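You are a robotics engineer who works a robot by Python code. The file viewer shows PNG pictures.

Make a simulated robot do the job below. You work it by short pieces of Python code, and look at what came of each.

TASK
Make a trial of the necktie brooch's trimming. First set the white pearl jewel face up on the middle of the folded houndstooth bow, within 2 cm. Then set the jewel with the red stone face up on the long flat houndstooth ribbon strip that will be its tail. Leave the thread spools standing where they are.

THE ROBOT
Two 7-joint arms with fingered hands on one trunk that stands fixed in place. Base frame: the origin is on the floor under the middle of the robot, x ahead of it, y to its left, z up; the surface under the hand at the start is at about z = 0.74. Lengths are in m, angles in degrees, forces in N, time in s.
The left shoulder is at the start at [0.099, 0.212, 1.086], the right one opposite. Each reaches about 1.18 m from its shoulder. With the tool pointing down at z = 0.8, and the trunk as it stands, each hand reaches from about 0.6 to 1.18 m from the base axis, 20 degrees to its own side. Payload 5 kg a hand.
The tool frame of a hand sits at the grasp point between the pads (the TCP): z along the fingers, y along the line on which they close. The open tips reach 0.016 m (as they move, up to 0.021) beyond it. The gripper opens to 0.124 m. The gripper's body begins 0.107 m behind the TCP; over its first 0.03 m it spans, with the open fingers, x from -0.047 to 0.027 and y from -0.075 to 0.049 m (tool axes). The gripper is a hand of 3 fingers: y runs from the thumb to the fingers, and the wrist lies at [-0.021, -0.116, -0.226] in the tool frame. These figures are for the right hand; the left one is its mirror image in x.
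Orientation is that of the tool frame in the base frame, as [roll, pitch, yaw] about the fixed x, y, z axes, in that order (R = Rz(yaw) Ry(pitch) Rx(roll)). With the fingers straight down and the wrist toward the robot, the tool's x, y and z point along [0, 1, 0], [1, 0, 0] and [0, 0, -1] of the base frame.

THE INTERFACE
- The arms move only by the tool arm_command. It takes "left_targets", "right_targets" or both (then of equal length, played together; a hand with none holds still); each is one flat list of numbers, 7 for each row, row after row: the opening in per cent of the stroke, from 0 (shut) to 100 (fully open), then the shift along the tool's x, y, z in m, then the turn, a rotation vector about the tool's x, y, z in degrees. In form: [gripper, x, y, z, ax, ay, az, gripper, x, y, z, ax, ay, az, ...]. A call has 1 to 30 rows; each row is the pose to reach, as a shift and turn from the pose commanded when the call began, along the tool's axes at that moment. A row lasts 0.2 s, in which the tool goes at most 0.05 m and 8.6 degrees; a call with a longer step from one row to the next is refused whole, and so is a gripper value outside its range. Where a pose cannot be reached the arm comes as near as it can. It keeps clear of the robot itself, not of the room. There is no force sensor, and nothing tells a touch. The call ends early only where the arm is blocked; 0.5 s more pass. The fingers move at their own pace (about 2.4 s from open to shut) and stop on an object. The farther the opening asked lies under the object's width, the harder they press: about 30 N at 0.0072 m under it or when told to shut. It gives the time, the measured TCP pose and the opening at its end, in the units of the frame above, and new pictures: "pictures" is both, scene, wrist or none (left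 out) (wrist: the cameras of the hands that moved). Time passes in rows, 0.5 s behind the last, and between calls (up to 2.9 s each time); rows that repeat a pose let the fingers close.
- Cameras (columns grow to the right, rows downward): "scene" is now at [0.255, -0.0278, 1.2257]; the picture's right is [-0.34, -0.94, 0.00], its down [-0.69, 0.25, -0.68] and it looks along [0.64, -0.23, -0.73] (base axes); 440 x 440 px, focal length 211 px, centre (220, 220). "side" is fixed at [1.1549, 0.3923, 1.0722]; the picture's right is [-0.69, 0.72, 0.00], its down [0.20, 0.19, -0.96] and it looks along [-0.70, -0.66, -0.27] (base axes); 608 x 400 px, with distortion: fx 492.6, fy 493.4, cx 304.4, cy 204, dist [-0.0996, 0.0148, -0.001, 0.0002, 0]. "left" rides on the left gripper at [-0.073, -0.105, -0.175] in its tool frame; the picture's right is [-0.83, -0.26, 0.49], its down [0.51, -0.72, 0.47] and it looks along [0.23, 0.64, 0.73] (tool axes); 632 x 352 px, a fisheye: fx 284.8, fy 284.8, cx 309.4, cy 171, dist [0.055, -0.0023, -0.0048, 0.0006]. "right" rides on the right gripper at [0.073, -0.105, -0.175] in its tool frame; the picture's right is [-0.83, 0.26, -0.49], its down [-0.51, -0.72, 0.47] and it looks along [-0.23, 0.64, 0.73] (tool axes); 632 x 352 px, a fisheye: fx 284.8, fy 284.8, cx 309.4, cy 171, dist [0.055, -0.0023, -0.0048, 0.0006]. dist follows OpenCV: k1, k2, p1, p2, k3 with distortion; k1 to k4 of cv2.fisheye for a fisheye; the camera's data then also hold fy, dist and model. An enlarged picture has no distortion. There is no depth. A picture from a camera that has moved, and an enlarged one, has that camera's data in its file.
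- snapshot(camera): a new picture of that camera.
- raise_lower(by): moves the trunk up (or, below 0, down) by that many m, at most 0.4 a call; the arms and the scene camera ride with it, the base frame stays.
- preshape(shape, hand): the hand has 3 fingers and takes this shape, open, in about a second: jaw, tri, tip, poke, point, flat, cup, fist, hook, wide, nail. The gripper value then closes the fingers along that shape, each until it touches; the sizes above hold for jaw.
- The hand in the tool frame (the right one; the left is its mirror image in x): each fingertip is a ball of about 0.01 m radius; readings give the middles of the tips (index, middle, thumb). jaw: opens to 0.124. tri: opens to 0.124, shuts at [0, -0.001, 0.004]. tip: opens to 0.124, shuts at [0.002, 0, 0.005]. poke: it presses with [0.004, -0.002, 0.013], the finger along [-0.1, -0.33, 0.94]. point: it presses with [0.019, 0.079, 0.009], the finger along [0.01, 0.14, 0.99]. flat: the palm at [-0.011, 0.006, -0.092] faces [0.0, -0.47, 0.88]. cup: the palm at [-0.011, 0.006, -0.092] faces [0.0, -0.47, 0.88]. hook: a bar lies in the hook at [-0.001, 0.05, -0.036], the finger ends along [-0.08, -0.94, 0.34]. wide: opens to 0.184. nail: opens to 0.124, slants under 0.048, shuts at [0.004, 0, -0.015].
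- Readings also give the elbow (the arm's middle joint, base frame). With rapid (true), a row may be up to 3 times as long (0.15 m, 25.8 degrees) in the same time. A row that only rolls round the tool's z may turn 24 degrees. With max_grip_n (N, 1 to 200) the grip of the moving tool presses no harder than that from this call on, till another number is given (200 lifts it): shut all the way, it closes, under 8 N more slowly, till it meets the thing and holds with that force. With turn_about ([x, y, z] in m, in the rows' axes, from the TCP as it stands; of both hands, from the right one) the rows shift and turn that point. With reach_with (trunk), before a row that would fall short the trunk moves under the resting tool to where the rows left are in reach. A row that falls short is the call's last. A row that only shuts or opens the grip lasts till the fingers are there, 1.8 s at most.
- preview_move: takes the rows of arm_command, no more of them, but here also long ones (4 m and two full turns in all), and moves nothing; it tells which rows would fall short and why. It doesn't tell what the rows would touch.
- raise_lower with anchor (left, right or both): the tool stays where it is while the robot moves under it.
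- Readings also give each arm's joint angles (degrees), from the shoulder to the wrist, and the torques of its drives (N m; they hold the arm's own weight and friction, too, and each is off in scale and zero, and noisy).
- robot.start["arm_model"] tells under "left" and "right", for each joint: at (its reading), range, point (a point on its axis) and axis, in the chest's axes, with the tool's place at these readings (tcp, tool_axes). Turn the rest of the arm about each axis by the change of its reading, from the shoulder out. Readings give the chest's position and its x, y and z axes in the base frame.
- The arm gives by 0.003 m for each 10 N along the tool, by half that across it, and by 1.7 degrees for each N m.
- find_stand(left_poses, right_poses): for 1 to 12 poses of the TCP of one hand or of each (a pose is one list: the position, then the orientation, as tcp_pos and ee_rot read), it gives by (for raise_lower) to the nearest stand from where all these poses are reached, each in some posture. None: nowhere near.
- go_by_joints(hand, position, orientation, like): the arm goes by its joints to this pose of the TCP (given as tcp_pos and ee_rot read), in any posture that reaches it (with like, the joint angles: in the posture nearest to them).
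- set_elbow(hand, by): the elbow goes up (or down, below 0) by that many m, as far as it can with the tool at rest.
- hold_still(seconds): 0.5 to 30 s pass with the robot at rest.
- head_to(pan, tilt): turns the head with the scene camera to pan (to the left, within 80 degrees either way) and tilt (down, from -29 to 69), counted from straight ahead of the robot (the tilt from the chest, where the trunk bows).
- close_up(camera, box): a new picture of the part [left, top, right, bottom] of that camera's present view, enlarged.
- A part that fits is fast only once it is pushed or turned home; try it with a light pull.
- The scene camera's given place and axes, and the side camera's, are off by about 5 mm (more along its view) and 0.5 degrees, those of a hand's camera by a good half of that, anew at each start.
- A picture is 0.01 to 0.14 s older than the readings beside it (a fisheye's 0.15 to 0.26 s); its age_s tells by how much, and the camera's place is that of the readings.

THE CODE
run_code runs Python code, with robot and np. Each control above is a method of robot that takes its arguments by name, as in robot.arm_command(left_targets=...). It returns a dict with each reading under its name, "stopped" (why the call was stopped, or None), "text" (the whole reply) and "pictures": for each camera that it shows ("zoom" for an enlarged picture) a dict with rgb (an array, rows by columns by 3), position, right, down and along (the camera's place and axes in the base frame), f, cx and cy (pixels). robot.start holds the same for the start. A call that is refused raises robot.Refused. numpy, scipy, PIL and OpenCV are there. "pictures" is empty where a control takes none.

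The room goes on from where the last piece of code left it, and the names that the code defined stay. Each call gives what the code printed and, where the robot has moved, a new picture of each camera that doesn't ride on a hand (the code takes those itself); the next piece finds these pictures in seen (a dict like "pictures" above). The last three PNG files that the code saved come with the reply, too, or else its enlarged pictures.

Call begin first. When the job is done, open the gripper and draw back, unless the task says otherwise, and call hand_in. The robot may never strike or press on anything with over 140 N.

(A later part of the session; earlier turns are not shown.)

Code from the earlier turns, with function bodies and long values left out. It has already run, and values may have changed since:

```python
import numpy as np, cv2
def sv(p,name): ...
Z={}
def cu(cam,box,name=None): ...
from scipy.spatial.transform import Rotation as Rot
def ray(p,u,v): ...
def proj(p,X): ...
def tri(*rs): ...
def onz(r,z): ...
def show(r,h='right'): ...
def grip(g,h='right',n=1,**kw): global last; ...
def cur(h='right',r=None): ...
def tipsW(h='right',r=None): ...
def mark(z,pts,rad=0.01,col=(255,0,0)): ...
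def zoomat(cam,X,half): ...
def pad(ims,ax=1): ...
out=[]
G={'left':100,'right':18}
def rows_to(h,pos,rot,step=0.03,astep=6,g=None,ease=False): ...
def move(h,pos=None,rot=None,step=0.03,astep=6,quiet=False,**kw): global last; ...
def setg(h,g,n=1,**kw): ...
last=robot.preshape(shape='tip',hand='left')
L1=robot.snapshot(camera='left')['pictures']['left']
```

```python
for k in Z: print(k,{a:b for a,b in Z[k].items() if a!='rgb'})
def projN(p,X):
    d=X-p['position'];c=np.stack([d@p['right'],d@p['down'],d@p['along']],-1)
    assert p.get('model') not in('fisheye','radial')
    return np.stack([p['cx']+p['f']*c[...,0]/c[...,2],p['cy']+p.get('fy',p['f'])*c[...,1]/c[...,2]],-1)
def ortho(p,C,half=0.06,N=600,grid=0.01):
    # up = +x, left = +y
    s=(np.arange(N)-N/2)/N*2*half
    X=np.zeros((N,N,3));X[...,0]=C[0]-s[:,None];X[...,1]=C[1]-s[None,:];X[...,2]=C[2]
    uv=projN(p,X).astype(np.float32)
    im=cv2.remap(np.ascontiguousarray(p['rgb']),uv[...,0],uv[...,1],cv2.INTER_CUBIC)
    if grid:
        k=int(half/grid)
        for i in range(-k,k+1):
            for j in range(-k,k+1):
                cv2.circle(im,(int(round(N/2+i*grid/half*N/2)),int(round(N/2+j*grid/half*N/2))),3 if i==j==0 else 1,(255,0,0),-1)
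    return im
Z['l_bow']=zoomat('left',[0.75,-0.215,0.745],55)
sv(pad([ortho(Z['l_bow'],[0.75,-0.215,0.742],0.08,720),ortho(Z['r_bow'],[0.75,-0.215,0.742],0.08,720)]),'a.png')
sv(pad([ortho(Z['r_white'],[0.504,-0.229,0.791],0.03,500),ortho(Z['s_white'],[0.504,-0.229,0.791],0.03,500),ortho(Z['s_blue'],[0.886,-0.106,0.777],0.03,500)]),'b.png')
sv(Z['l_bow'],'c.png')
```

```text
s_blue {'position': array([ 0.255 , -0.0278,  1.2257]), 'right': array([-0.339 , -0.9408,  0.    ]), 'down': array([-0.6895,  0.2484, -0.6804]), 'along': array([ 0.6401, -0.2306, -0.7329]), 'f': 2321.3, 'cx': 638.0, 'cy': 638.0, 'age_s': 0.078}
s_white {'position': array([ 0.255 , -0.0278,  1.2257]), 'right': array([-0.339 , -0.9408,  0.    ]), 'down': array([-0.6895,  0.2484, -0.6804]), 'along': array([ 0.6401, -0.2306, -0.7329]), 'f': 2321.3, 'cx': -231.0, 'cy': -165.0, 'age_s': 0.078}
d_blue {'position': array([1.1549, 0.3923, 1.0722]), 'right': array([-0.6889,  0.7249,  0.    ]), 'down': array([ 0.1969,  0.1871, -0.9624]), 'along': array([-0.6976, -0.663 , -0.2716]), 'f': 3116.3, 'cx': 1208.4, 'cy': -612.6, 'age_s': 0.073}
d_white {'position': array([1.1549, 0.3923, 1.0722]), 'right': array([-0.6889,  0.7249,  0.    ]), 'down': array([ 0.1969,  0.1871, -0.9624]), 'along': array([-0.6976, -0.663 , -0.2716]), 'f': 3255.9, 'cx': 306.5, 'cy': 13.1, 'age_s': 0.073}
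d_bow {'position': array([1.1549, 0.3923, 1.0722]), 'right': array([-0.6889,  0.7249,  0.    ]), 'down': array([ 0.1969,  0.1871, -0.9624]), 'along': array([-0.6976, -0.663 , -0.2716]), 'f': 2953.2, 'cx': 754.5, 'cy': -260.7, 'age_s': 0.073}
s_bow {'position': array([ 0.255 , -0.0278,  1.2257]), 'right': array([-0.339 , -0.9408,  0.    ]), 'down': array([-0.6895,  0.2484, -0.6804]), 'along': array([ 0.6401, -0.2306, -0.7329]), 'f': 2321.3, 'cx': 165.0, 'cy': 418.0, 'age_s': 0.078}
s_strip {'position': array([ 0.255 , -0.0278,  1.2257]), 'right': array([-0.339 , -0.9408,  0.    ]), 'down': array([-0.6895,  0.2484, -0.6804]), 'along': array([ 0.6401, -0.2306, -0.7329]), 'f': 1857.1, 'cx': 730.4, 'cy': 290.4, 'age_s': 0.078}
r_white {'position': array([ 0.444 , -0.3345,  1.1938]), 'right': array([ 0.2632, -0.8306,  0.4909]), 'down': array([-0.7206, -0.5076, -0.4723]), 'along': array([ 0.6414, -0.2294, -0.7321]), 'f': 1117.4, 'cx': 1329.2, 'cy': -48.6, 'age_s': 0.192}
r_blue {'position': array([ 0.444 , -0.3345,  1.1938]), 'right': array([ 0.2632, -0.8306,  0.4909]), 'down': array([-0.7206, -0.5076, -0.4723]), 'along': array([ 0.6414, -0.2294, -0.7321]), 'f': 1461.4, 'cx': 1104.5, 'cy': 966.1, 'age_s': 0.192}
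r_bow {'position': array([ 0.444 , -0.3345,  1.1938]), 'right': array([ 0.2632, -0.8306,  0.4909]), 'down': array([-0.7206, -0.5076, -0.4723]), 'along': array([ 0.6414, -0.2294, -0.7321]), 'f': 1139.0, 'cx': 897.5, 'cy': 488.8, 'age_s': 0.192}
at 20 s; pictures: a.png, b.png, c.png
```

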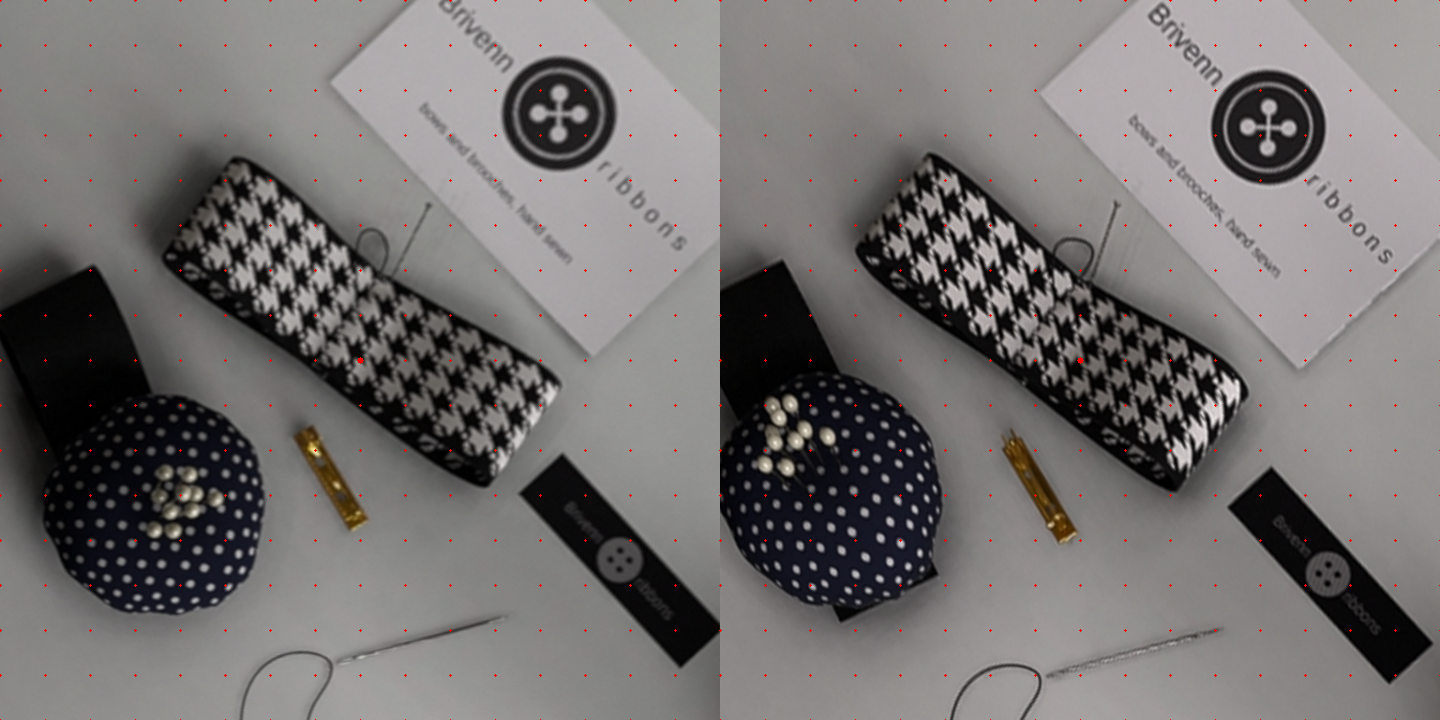

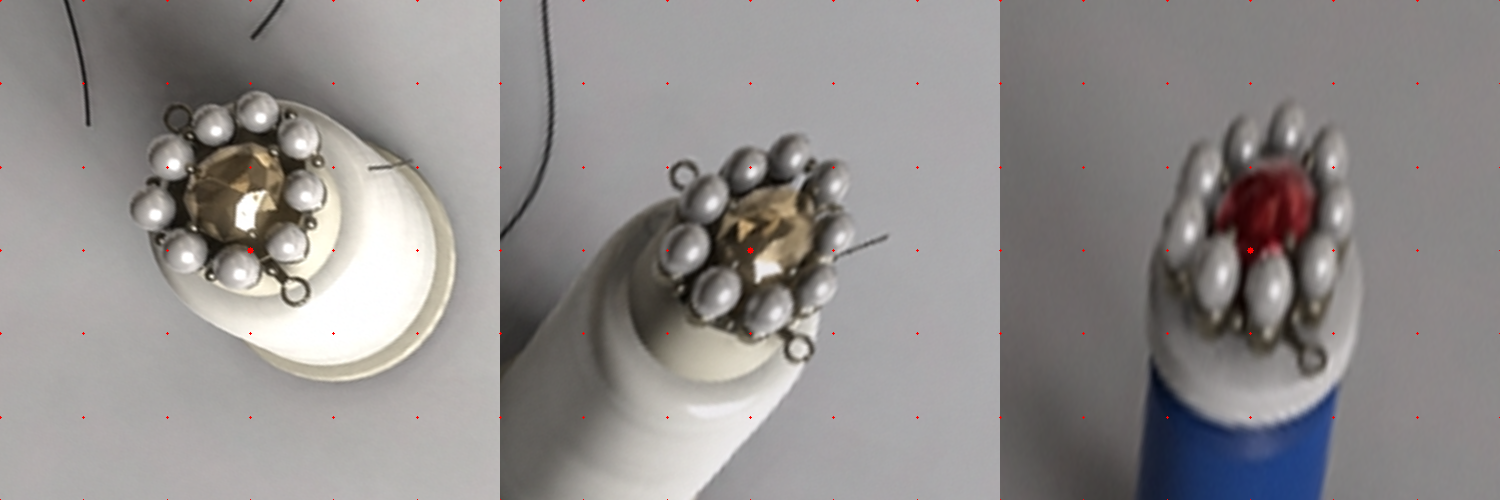

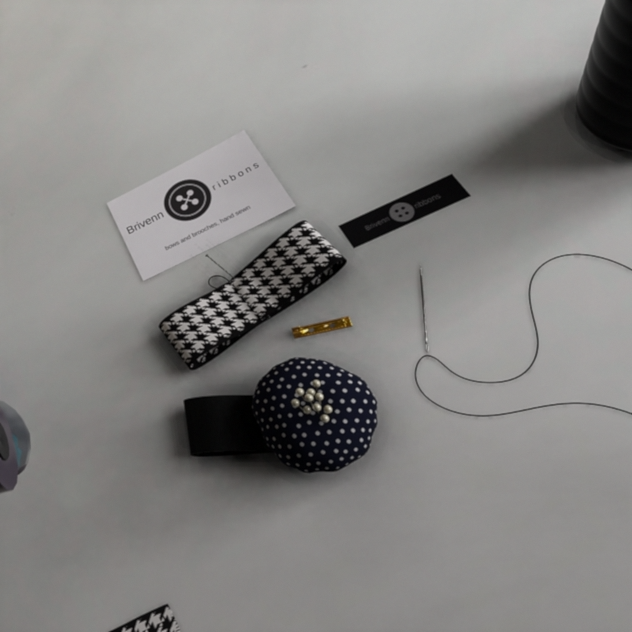

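```python
Z['l_white0']=zoomat('left',[0.504,-0.229,0.785],25)
move('left',[0.507,-0.227,0.92],[180,0,46])
Z['l_white1']=zoomat('left',[0.504,-0.229,0.79],30);P1=dict(last)
move('left',[0.507,-0.227,0.845],[180,0,46],step=0.02)
def views(X,name,h='left',halves=(20,22,40,30),cams=('side','scene','left','right'),marks=True):
    T=tipsW(h)[[0,2]];ims=[]
    for c,hf in zip(cams,halves):
        z=zoomat(c,X,hf);Z[name+'_'+c]=z
        ims.append(mark(z,T) if marks else z['rgb'])
    return ims
ims=views([0.507,-0.227,0.81],'w2',halves=(32,32,50,40))
sv(pad(ims[:2]),'a.png');sv(pad(ims[2:]),'b.png');sv(Z['l_white1'],'c.png')
print(last['left_joint angles'],last['left_elbow'])
```

```text
t 22.8 stopped None pos [0.5083, -0.2261, 0.9203] rot [179.8, 0.0, 46.0] w 0.0364 tips [[-0.0007, 0.0304, 0.005], [0.0135, -0.0039, -0.0565], [0.0007, -0.031, 0.0038]]
t 24.0 stopped None pos [0.5055, -0.2272, 0.8472] rot [180.0, 0.2, 45.9] w 0.0364 tips [[-0.0007, 0.0304, 0.005], [0.0135, -0.0039, -0.0565], [0.0007, -0.031, 0.0038]]
[108.2, 12.1, -77.3, 126.1, 47.2, -90.3, 61.2] [0.5566, 0.2783, 0.9491]
at 24 s; pictures: scene, side, a.png, b.png, c.png
```

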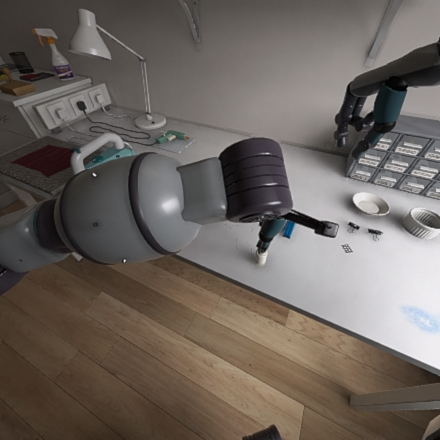

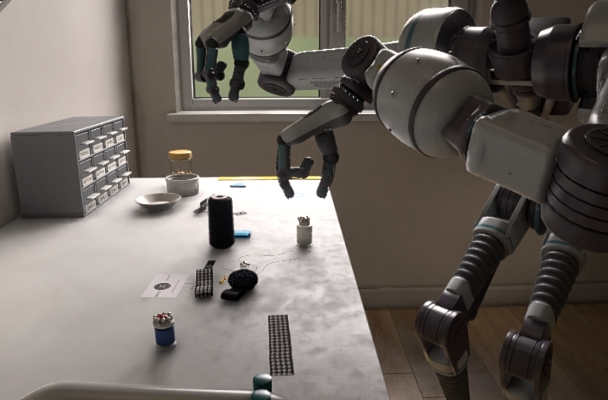

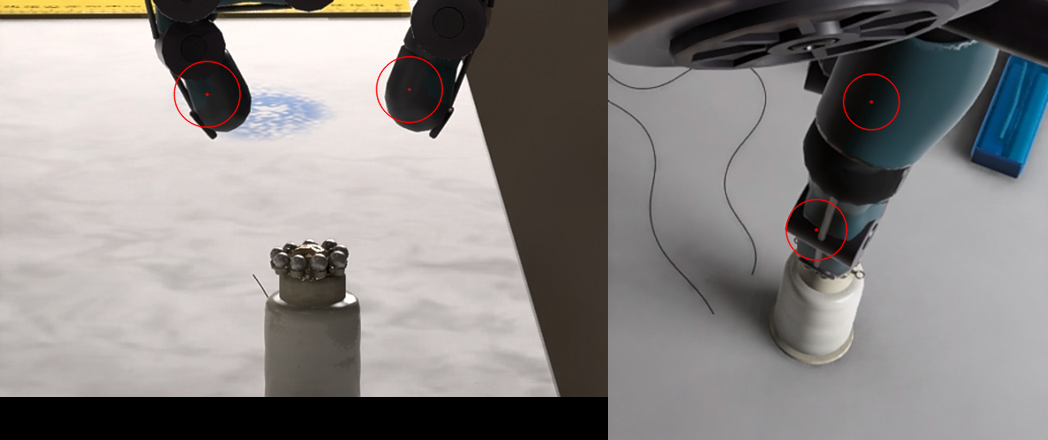

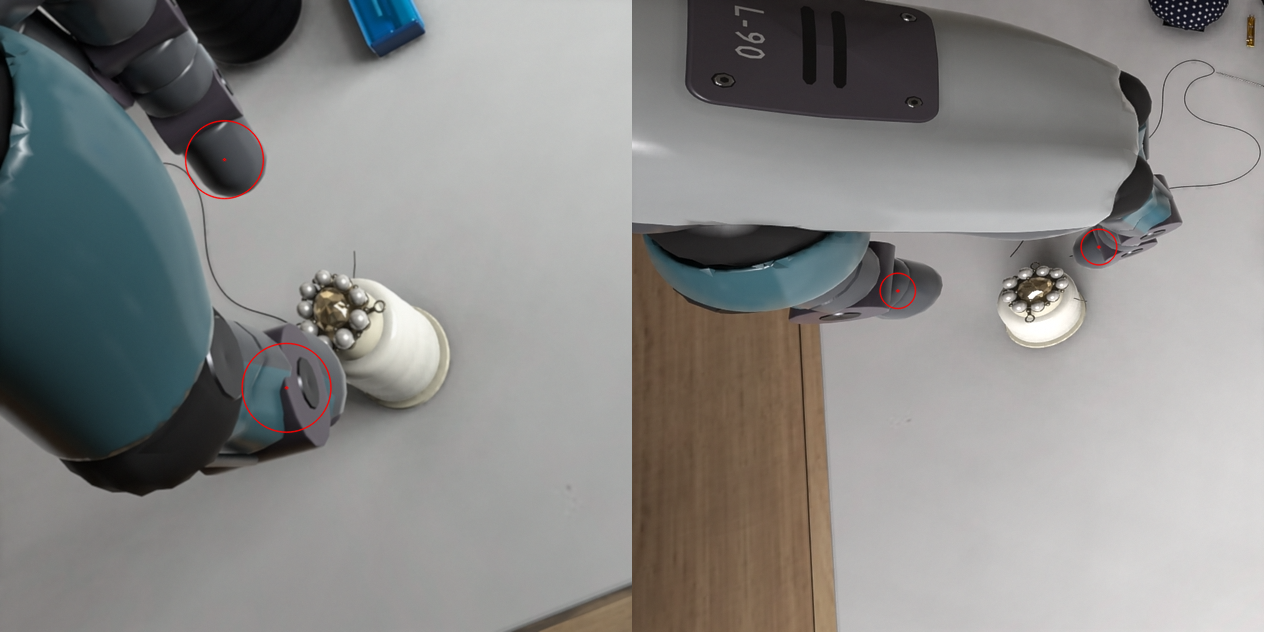

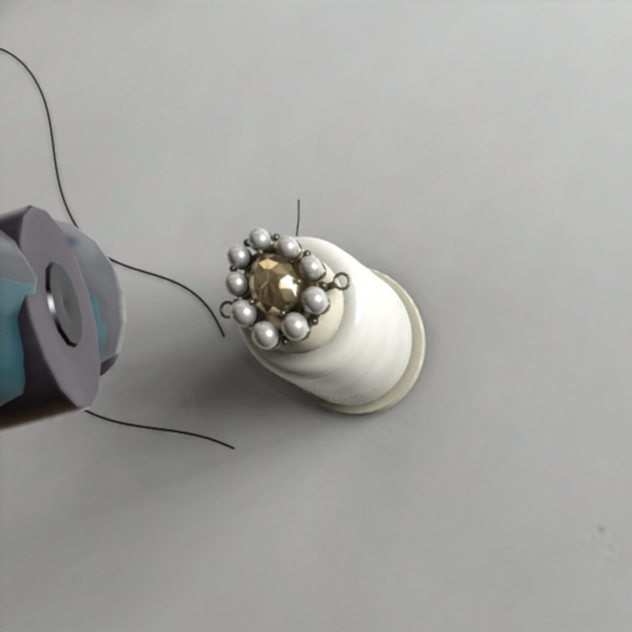

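```python
last=robot.hold_still(seconds=1.0);show(last,'left')
J=[0.5065,-0.227,0.792]
a=zoomat('left',J,26);Z['w3_left']=a
b=zoomat('side',[0.506,-0.227,0.817],24);Z['w3_side']=b
c=zoomat('side',[0.506,-0.227,0.79],11);Z['w3_side2']=c
sv(a,'a.png')
big=lambda im,k=2:cv2.resize(np.ascontiguousarray(im),None,fx=k,fy=k,interpolation=cv2.INTER_CUBIC)
def gam(im,g=0.6): return (255*(np.asarray(im)/255.)**g).astype(np.uint8)
sv(big(gam(b['rgb'])),'b.png');sv(big(gam(c['rgb'])),'c.png')
print(a['f'],b['f'],c['f'])
```

```text
t 25.0 stopped None pos [0.5039, -0.2265, 0.8463] rot [180.0, 0.2, 45.9] w 0.0364 tips [[-0.0007, 0.0304, 0.005], [0.0135, -0.0039, -0.0565], [0.0007, -0.031, 0.0038]]
1837.1 4074.3 7268.0
at 25 s; pictures: scene, side, a.png, b.png, c.png
```

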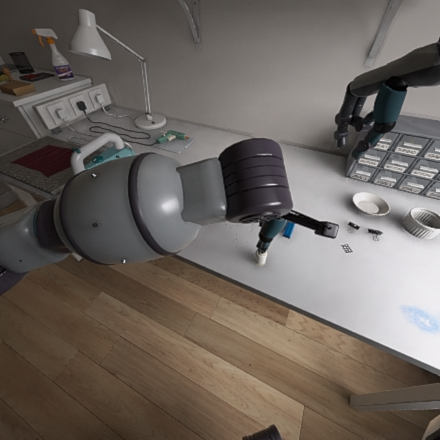

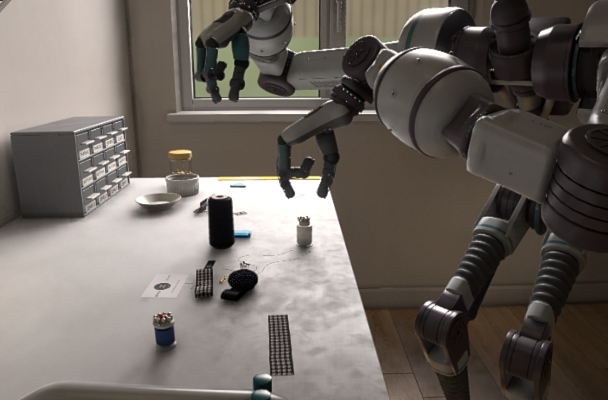

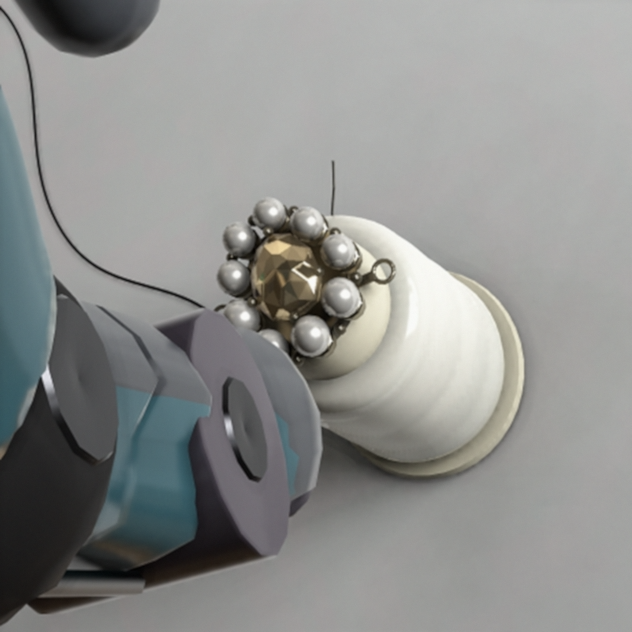

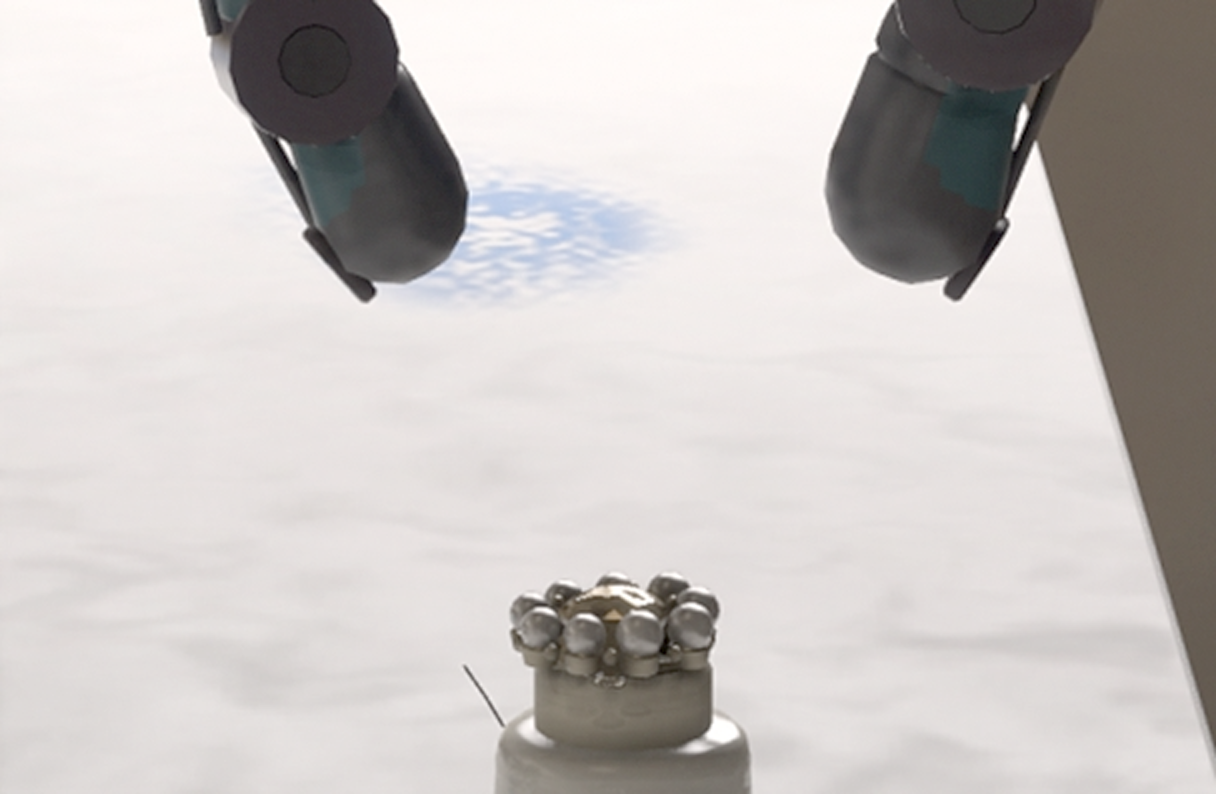

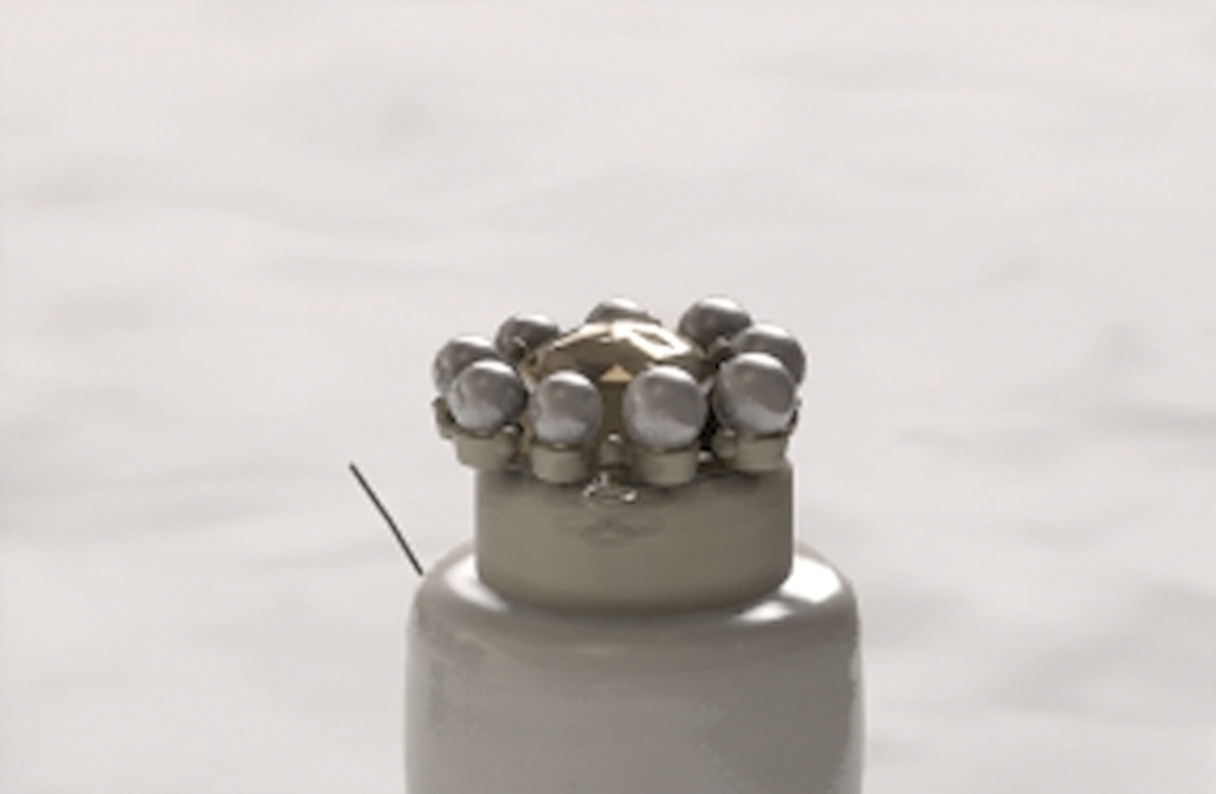

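```python
obs={'l_white1':{1:(239,255),2:(260,238),3:(289,247),4:(312,266),5:(315,300),6:(294,326),7:(264,335),8:(244,313),9:(237,283)},
'w3_left':{1:(238,238),2:(269,213),3:(308,223),4:(339,251),5:(341,297),6:(311,336),8:(241,318),9:(234,276)},
'w3_side2':{1:(487/2,396/2),9:(566/2,408/2),8:(663/2,405/2),7:(757/2,391/2),6:(769/2,359/2),2:(468/2,370/2),5:(716/2,333/2)}}
T=tipsW('left')[[0,2]]
ps=[proj(Z['w3_side'],t)*2 for t in T];print('pred tips side',ps)
pts=[]
for k in range(1,10):
    rs=[ray(Z[n],*o[k]) for n,o in obs.items() if k in o]
    X,e=tri(*rs);pts.append(X);print(k,X,e)
pts=np.array(pts);print(pts.mean(0))
for n in ['l_white1','w3_left']:
    for z in [0.790,0.792,0.794]:
        print(n,z,np.mean([onz(ray(Z[n],*obs[n][k]),z) for k in obs['w3_left']],0))
print(T,T.mean(0))
```

```text
pred tips side [array([354.5898, 190.2653]), array([894.3928, 177.6228])]
1 [ 0.5179 -0.2312  0.7929] [0.0019, 0.0025, 0.004]
2 [ 0.5148 -0.236   0.793 ] [0.002, 0.0025, 0.0041]
3 [ 0.5029 -0.2364  0.807 ] [0.0005, 0.0005]
4 [ 0.4976 -0.2347  0.8061] [0.0006, 0.0006]
5 [ 0.4992 -0.2287  0.7933] [0.0018, 0.0025, 0.004]
6 [ 0.5012 -0.2223  0.7934] [0.0019, 0.0025, 0.0041]
7 [ 0.5053 -0.218   0.7925] [0.0029, 0.0029]
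8 [ 0.5123 -0.221   0.7931] [0.0017, 0.0026, 0.0039]
9 [ 0.5161 -0.2259  0.7928] [0.0018, 0.0026, 0.004]
[ 0.5075 -0.2283  0.796 ]
l_white1 0.79 [ 0.5107 -0.2316  0.79  ]
l_white1 0.792 [ 0.5099 -0.2315  0.792 ]
l_white1 0.794 [ 0.5091 -0.2313  0.794 ]
w3_left 0.79 [ 0.5133 -0.2312  0.79  ]
w3_left 0.792 [ 0.5122 -0.2309  0.792 ]
w3_left 0.794 [ 0.511  -0.2307  0.794 ]
[[ 0.5252 -0.2482  0.8413]
 [ 0.4821 -0.2044  0.8425]] [ 0.5037 -0.2263  0.8419]
at 25 s; pictures: none, as the robot has not moved
```

```python
def shifted(z,X,uv):
    # copy of camera with principal point moved so X projects to uv
    q=dict(z);d=np.array(uv)-proj(z,X);q['cx']=z['cx']+d[0];q['cy']=z['cy']+d[1];return q,d/z['f']
q,dside=shifted(Z['w3_side'],T.mean(0),(650/2,200/2));print(dside)
def corr(z,d): 
    q=dict(z);q['cx']=z['cx']+d[0]*z['f'];q['cy']=z['cy']+d[1]*z['f'];return q
X,e=tri(ray(corr(Z['w3_side2'],dside),619/2,372/2),ray(Z['w3_left'],283.6,277.7));print(X,e)
p,R=cur('left');print('jewel in tool',R.inv().apply(X-p))
def nudge(h,d,n=None,hold=3,rv=(0,0,0),step=0.01,tool=False,**kw):
    global last
    p,R=cur(h);d=np.array(d,float);dt=d if tool else R.inv().apply(d)
    n=n or int(max(1,np.ceil(np.linalg.norm(d)/step),np.ceil(np.linalg.norm(rv)/5)))
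    rows=[]
    for i in list(range(1,n+1))+[n]*hold:
        rows+=[float(G[h])]+[float(x) for x in dt*i/n]+[float(x)*i/n for x in rv]
    last=robot.arm_command(**{h+'_targets':rows},**kw);show(last,h);return last
Jw=X
nudge('left',[X[0]-p[0],X[1]-p[1],0],hold=2)
nudge('left',[0,0,0.815-p[2]],step=0.008,hold=5)
a=zoomat('left',Jw+[0,0,0.008],45);Z['w4_left']=a
b=zoomat('side',Jw+[0,0,0.008],17);Z['w4_side']=b
c=zoomat('scene',Jw,20);d=zoomat('right',Jw,25)
T=tipsW('left')[[0,2]]
sv(big(mark(a,T)),'a.png');sv(big(gam(mark(corr(b,dside),T))),'b.png');sv(pad([mark(c,T),mark(d,T)]),'c.png')
```

```text
[0.0031 0.002 ]
[ 0.5095 -0.2284  0.7941] [0.0015, 0.0015]
jewel in tool [0.0027 0.0053 0.0522]
t 25.6 stopped None pos [0.5099, -0.228, 0.8465] rot [-179.9, 0.1, 45.8] w 0.0364 tips [[-0.0007, 0.0304, 0.005], [0.0135, -0.0039, -0.0565], [0.0007, -0.031, 0.0038]]
t 27.5 stopped None pos [0.511, -0.2296, 0.8142] rot [180.0, 0.2, 45.9] w 0.0364 tips [[-0.0007, 0.0304, 0.005], [0.0135, -0.0039, -0.0565], [0.0007, -0.031, 0.0038]]
at 28 s; pictures: scene, side, a.png, b.png, c.png
```

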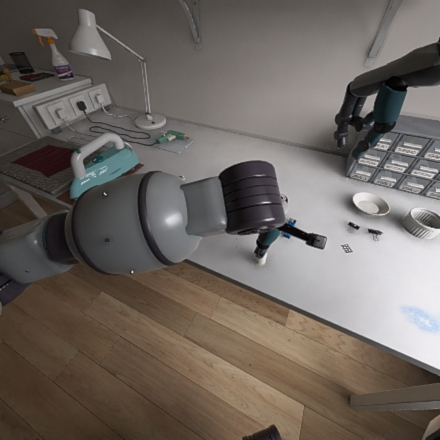

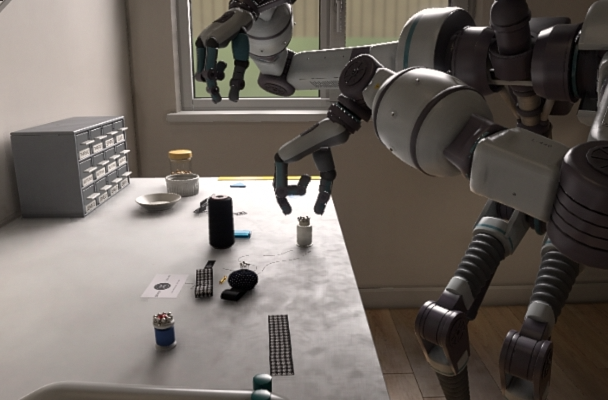

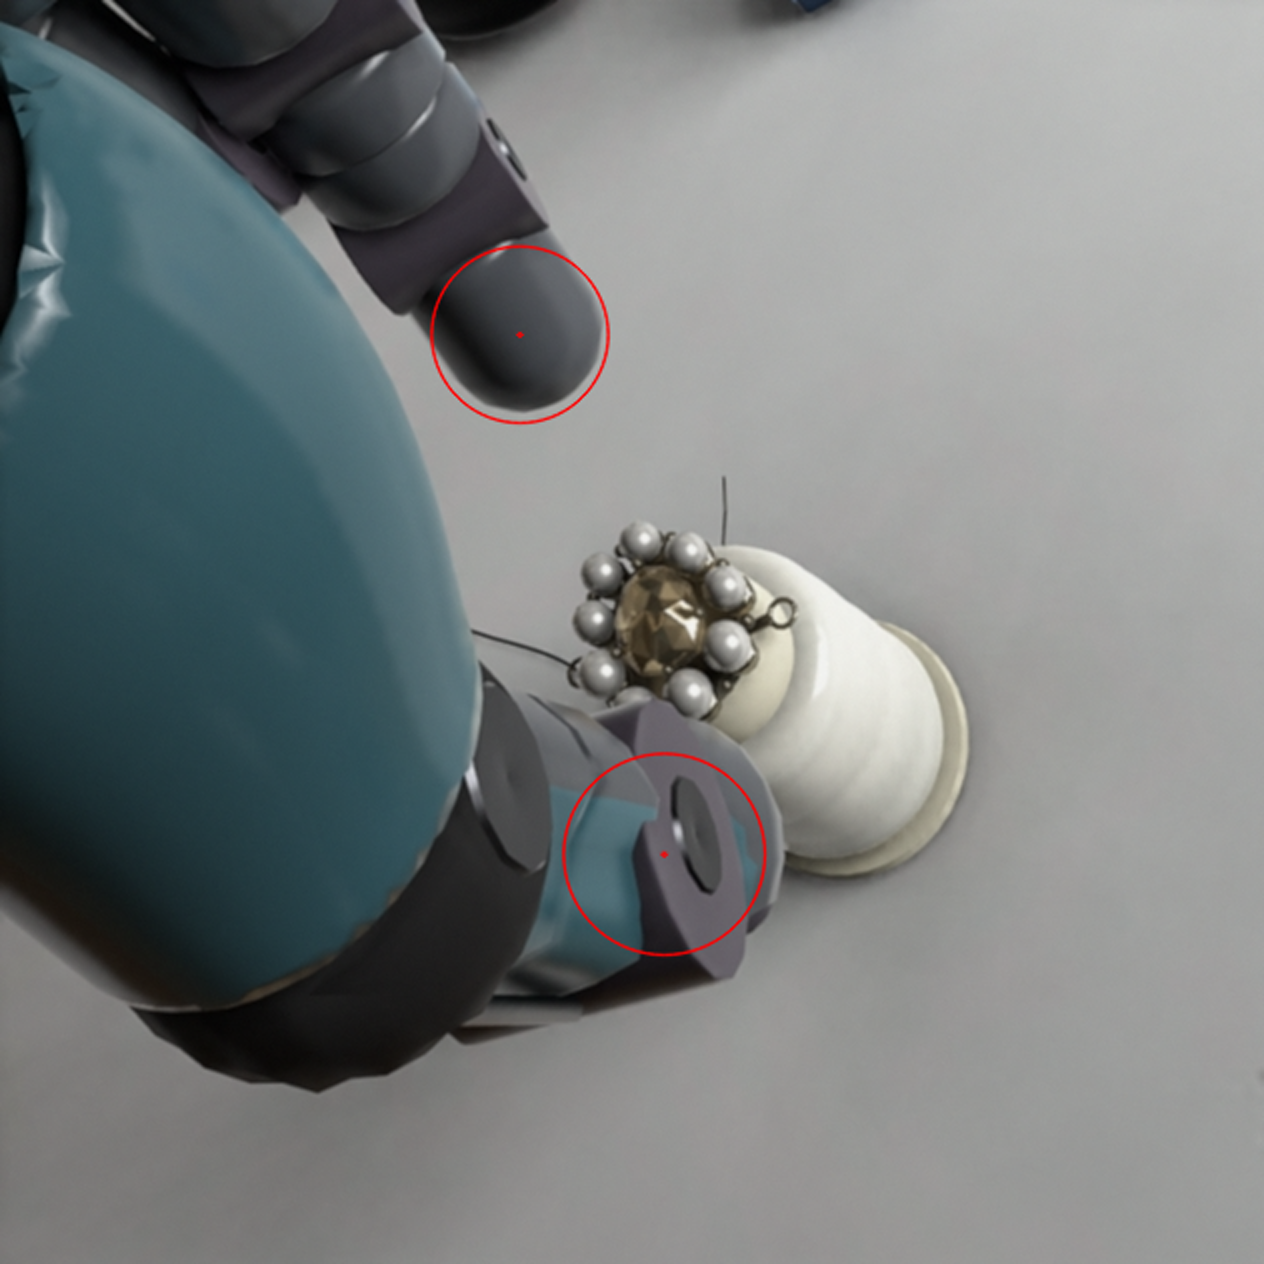

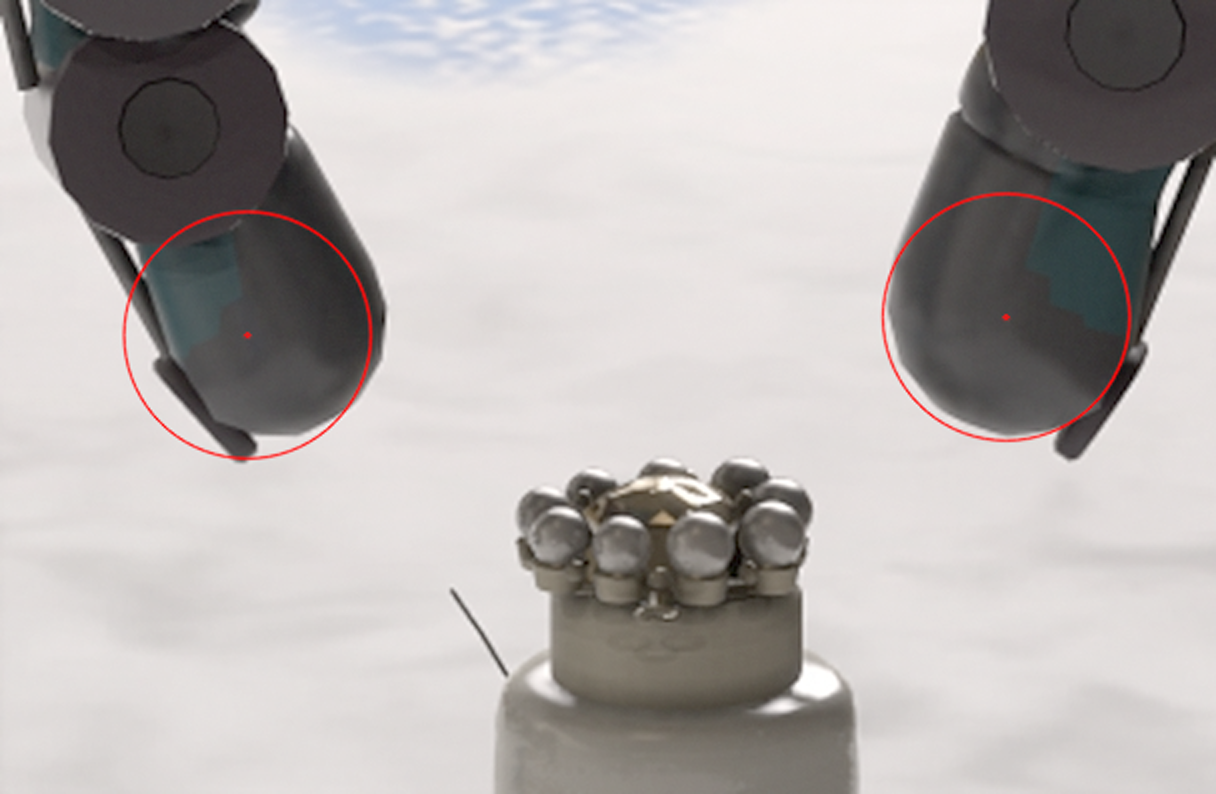

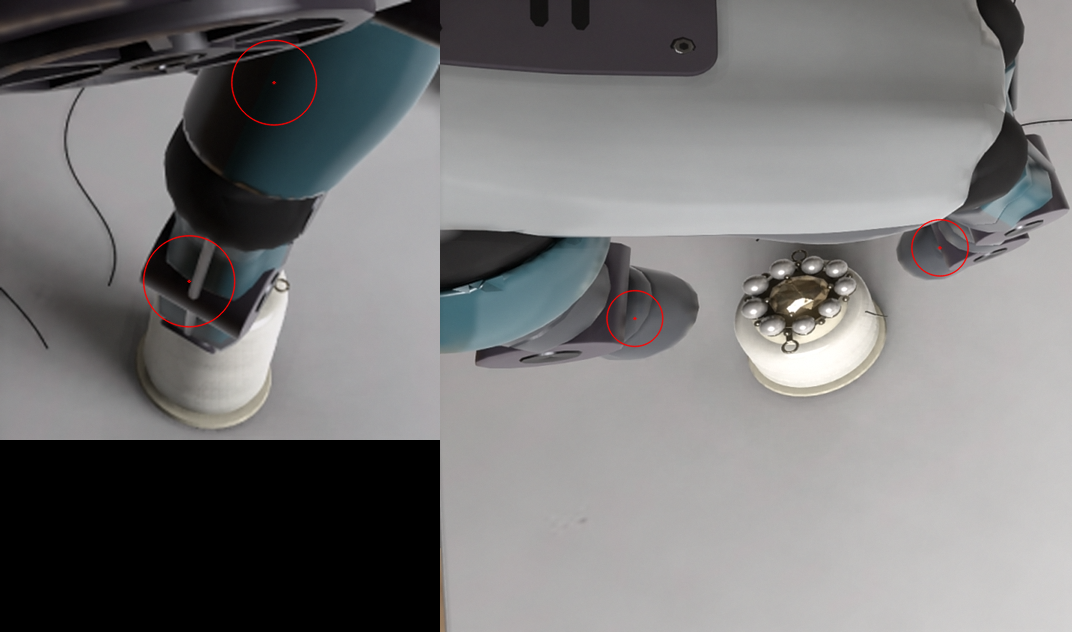

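```python
p,R=cur('left');T=tipsW('left')[[0,2]]
qs,ds=shifted(Z['w4_side'],T.mean(0),(640/2,317.5/2))
ql,dl=shifted(Z['w4_left'],T[0],(520/2,328/2));print(ds,dl)
X,e=tri(ray(qs,665/2,519/2),ray(ql,656.7/2,621.2/2));print(X,e)
print('jewel rel. tips mid (tool)',R.inv().apply(X-T.mean(0)))
X2,e=tri(ray(qs,665/2,519/2),ray(Z['w4_left'],656.7/2,621.2/2));print(X2,e,R.inv().apply(X2-T.mean(0)))
```

```text
[0.0043 0.0013] [ 0.0005 -0.0028]
[ 0.5102 -0.2279  0.7932] [0.0005, 0.0005]
jewel rel. tips mid (tool) [ 0.0007 -0.0015  0.0166]
[ 0.5101 -0.2283  0.7932] [0.0008, 0.0008] [ 0.0004 -0.0012  0.0166]
at 28 s; pictures: none, as the robot has not moved
```

```python
Jw=X.copy()
nudge('left',[0.0006,-0.002,0.0],tool=True,hold=1)
nudge('left',[0,0,-0.0135],step=0.004,hold=4)
setg('left',26,n=3,max_grip_n=4)
def look(J,name,hs=15,hl=40,h='left'):
    a=zoomat(h,np.array(J)+[0,0,0.003],hl);Z[name+'_left']=a
    b=zoomat('side',np.array(J)+[0,0,0.002],hs);Z[name+'_side']=b
    T=tipsW(h)[[0,2]]
    sv(big(mark(a,T),1.5),'a.png');sv(big(gam(b['rgb'])),'b.png')
look(Jw,'w5')
```

```text
t 28.0 stopped None pos [0.5085, -0.2265, 0.8161] rot [179.9, 0.2, 45.7] w 0.0364 tips [[-0.0007, 0.0304, 0.005], [0.0135, -0.0039, -0.0565], [0.0007, -0.031, 0.0038]]
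t 29.7 stopped None pos [0.5093, -0.2271, 0.8014] rot [180.0, 0.2, 45.9] w 0.0364 tips [[-0.0007, 0.0304, 0.005], [0.0135, -0.0039, -0.0565], [0.0007, -0.031, 0.0038]]
t 30.7 stopped None pos [0.5093, -0.2271, 0.8014] rot [180.0, 0.2, 45.9] w 0.032 tips [[-0.001, 0.0256, 0.005], [0.0135, -0.0039, -0.0565], [-0.0002, -0.0259, 0.0039]]
at 31 s; pictures: scene, side, a.png, b.png
```

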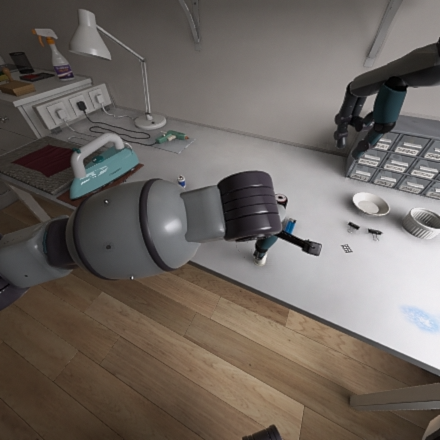

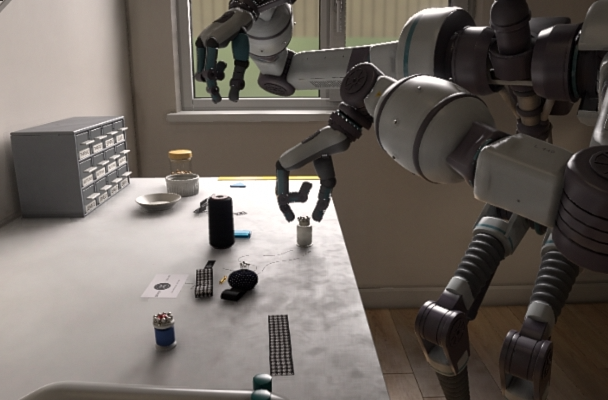

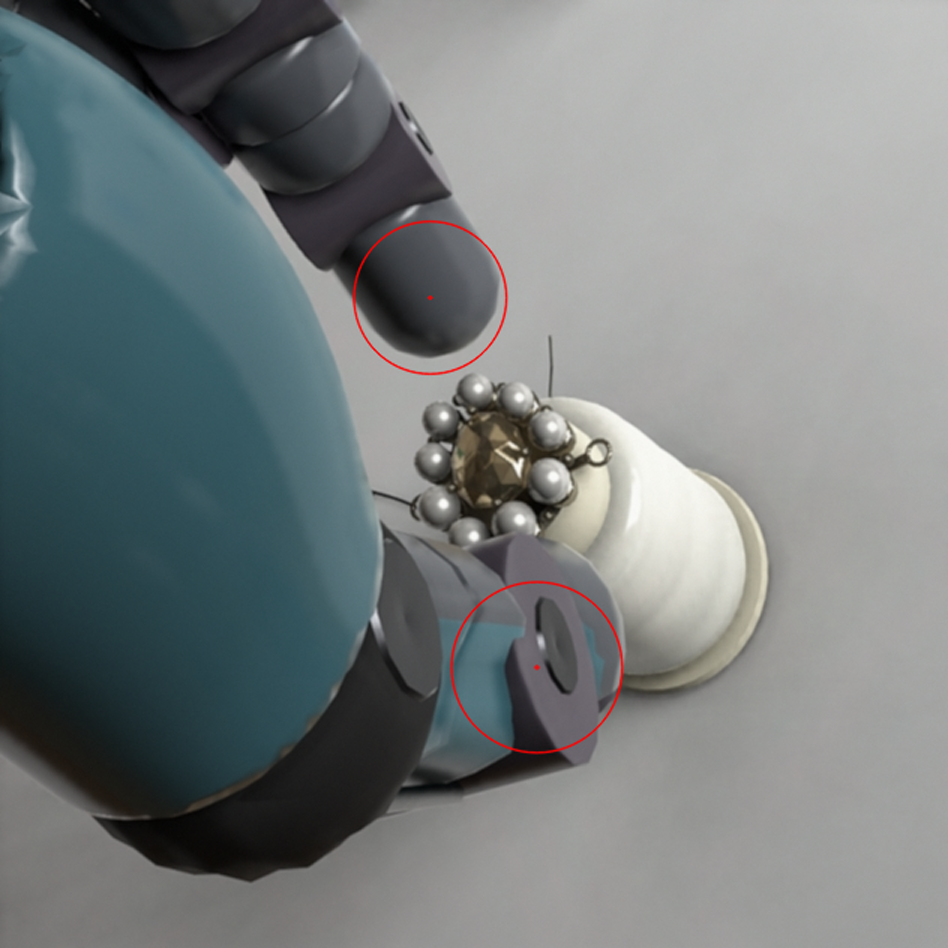

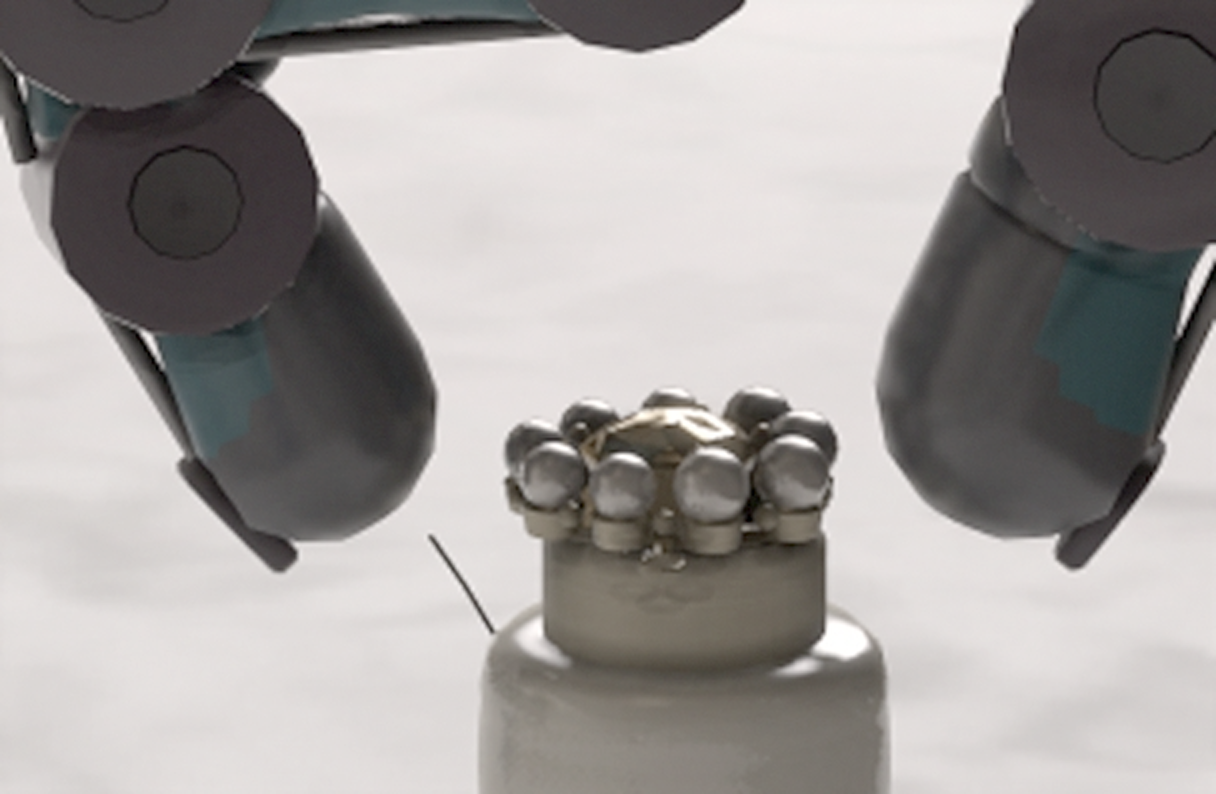

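```python
def rel(name,side_mid,side_j,left_idx,left_j,h='left',ks=2,kl=1.5):
    p,R=cur(h);T=tipsW(h)[[0,2]]
    qs,ds=shifted(Z[name+'_side'],T.mean(0),np.array(side_mid)/ks)
    ql,dl=shifted(Z[name+'_left'],T[0],np.array(left_idx)/kl)
    X,e=tri(ray(qs,*(np.array(side_j)/ks)),ray(ql,*(np.array(left_j)/kl)))
    print('ds',ds,'dl',dl,'X',X,e,'rel tool',R.inv().apply(X-T.mean(0)));return X
rel('w5',(660,406),(671,453),(430,288),(487.7,461))
nudge('left',[0.0,-0.0008,0.0012],tool=True,hold=4)
look(Jw,'w6')
```

```text
ds [0.0025 0.0018] dl [ 0.0003 -0.0051] X [ 0.5089 -0.2272  0.7939] [0.0008, 0.0008] rel tool [ 0.0002 -0.      0.0031]
t 31.8 stopped None pos [0.5088, -0.2267, 0.8011] rot [180.0, 0.2, 45.9] w 0.0321 tips [[-0.001, 0.0256, 0.005], [0.0135, -0.0039, -0.0565], [0.0003, -0.0274, 0.004]]
at 32 s; pictures: scene, side, a.png, b.png
```

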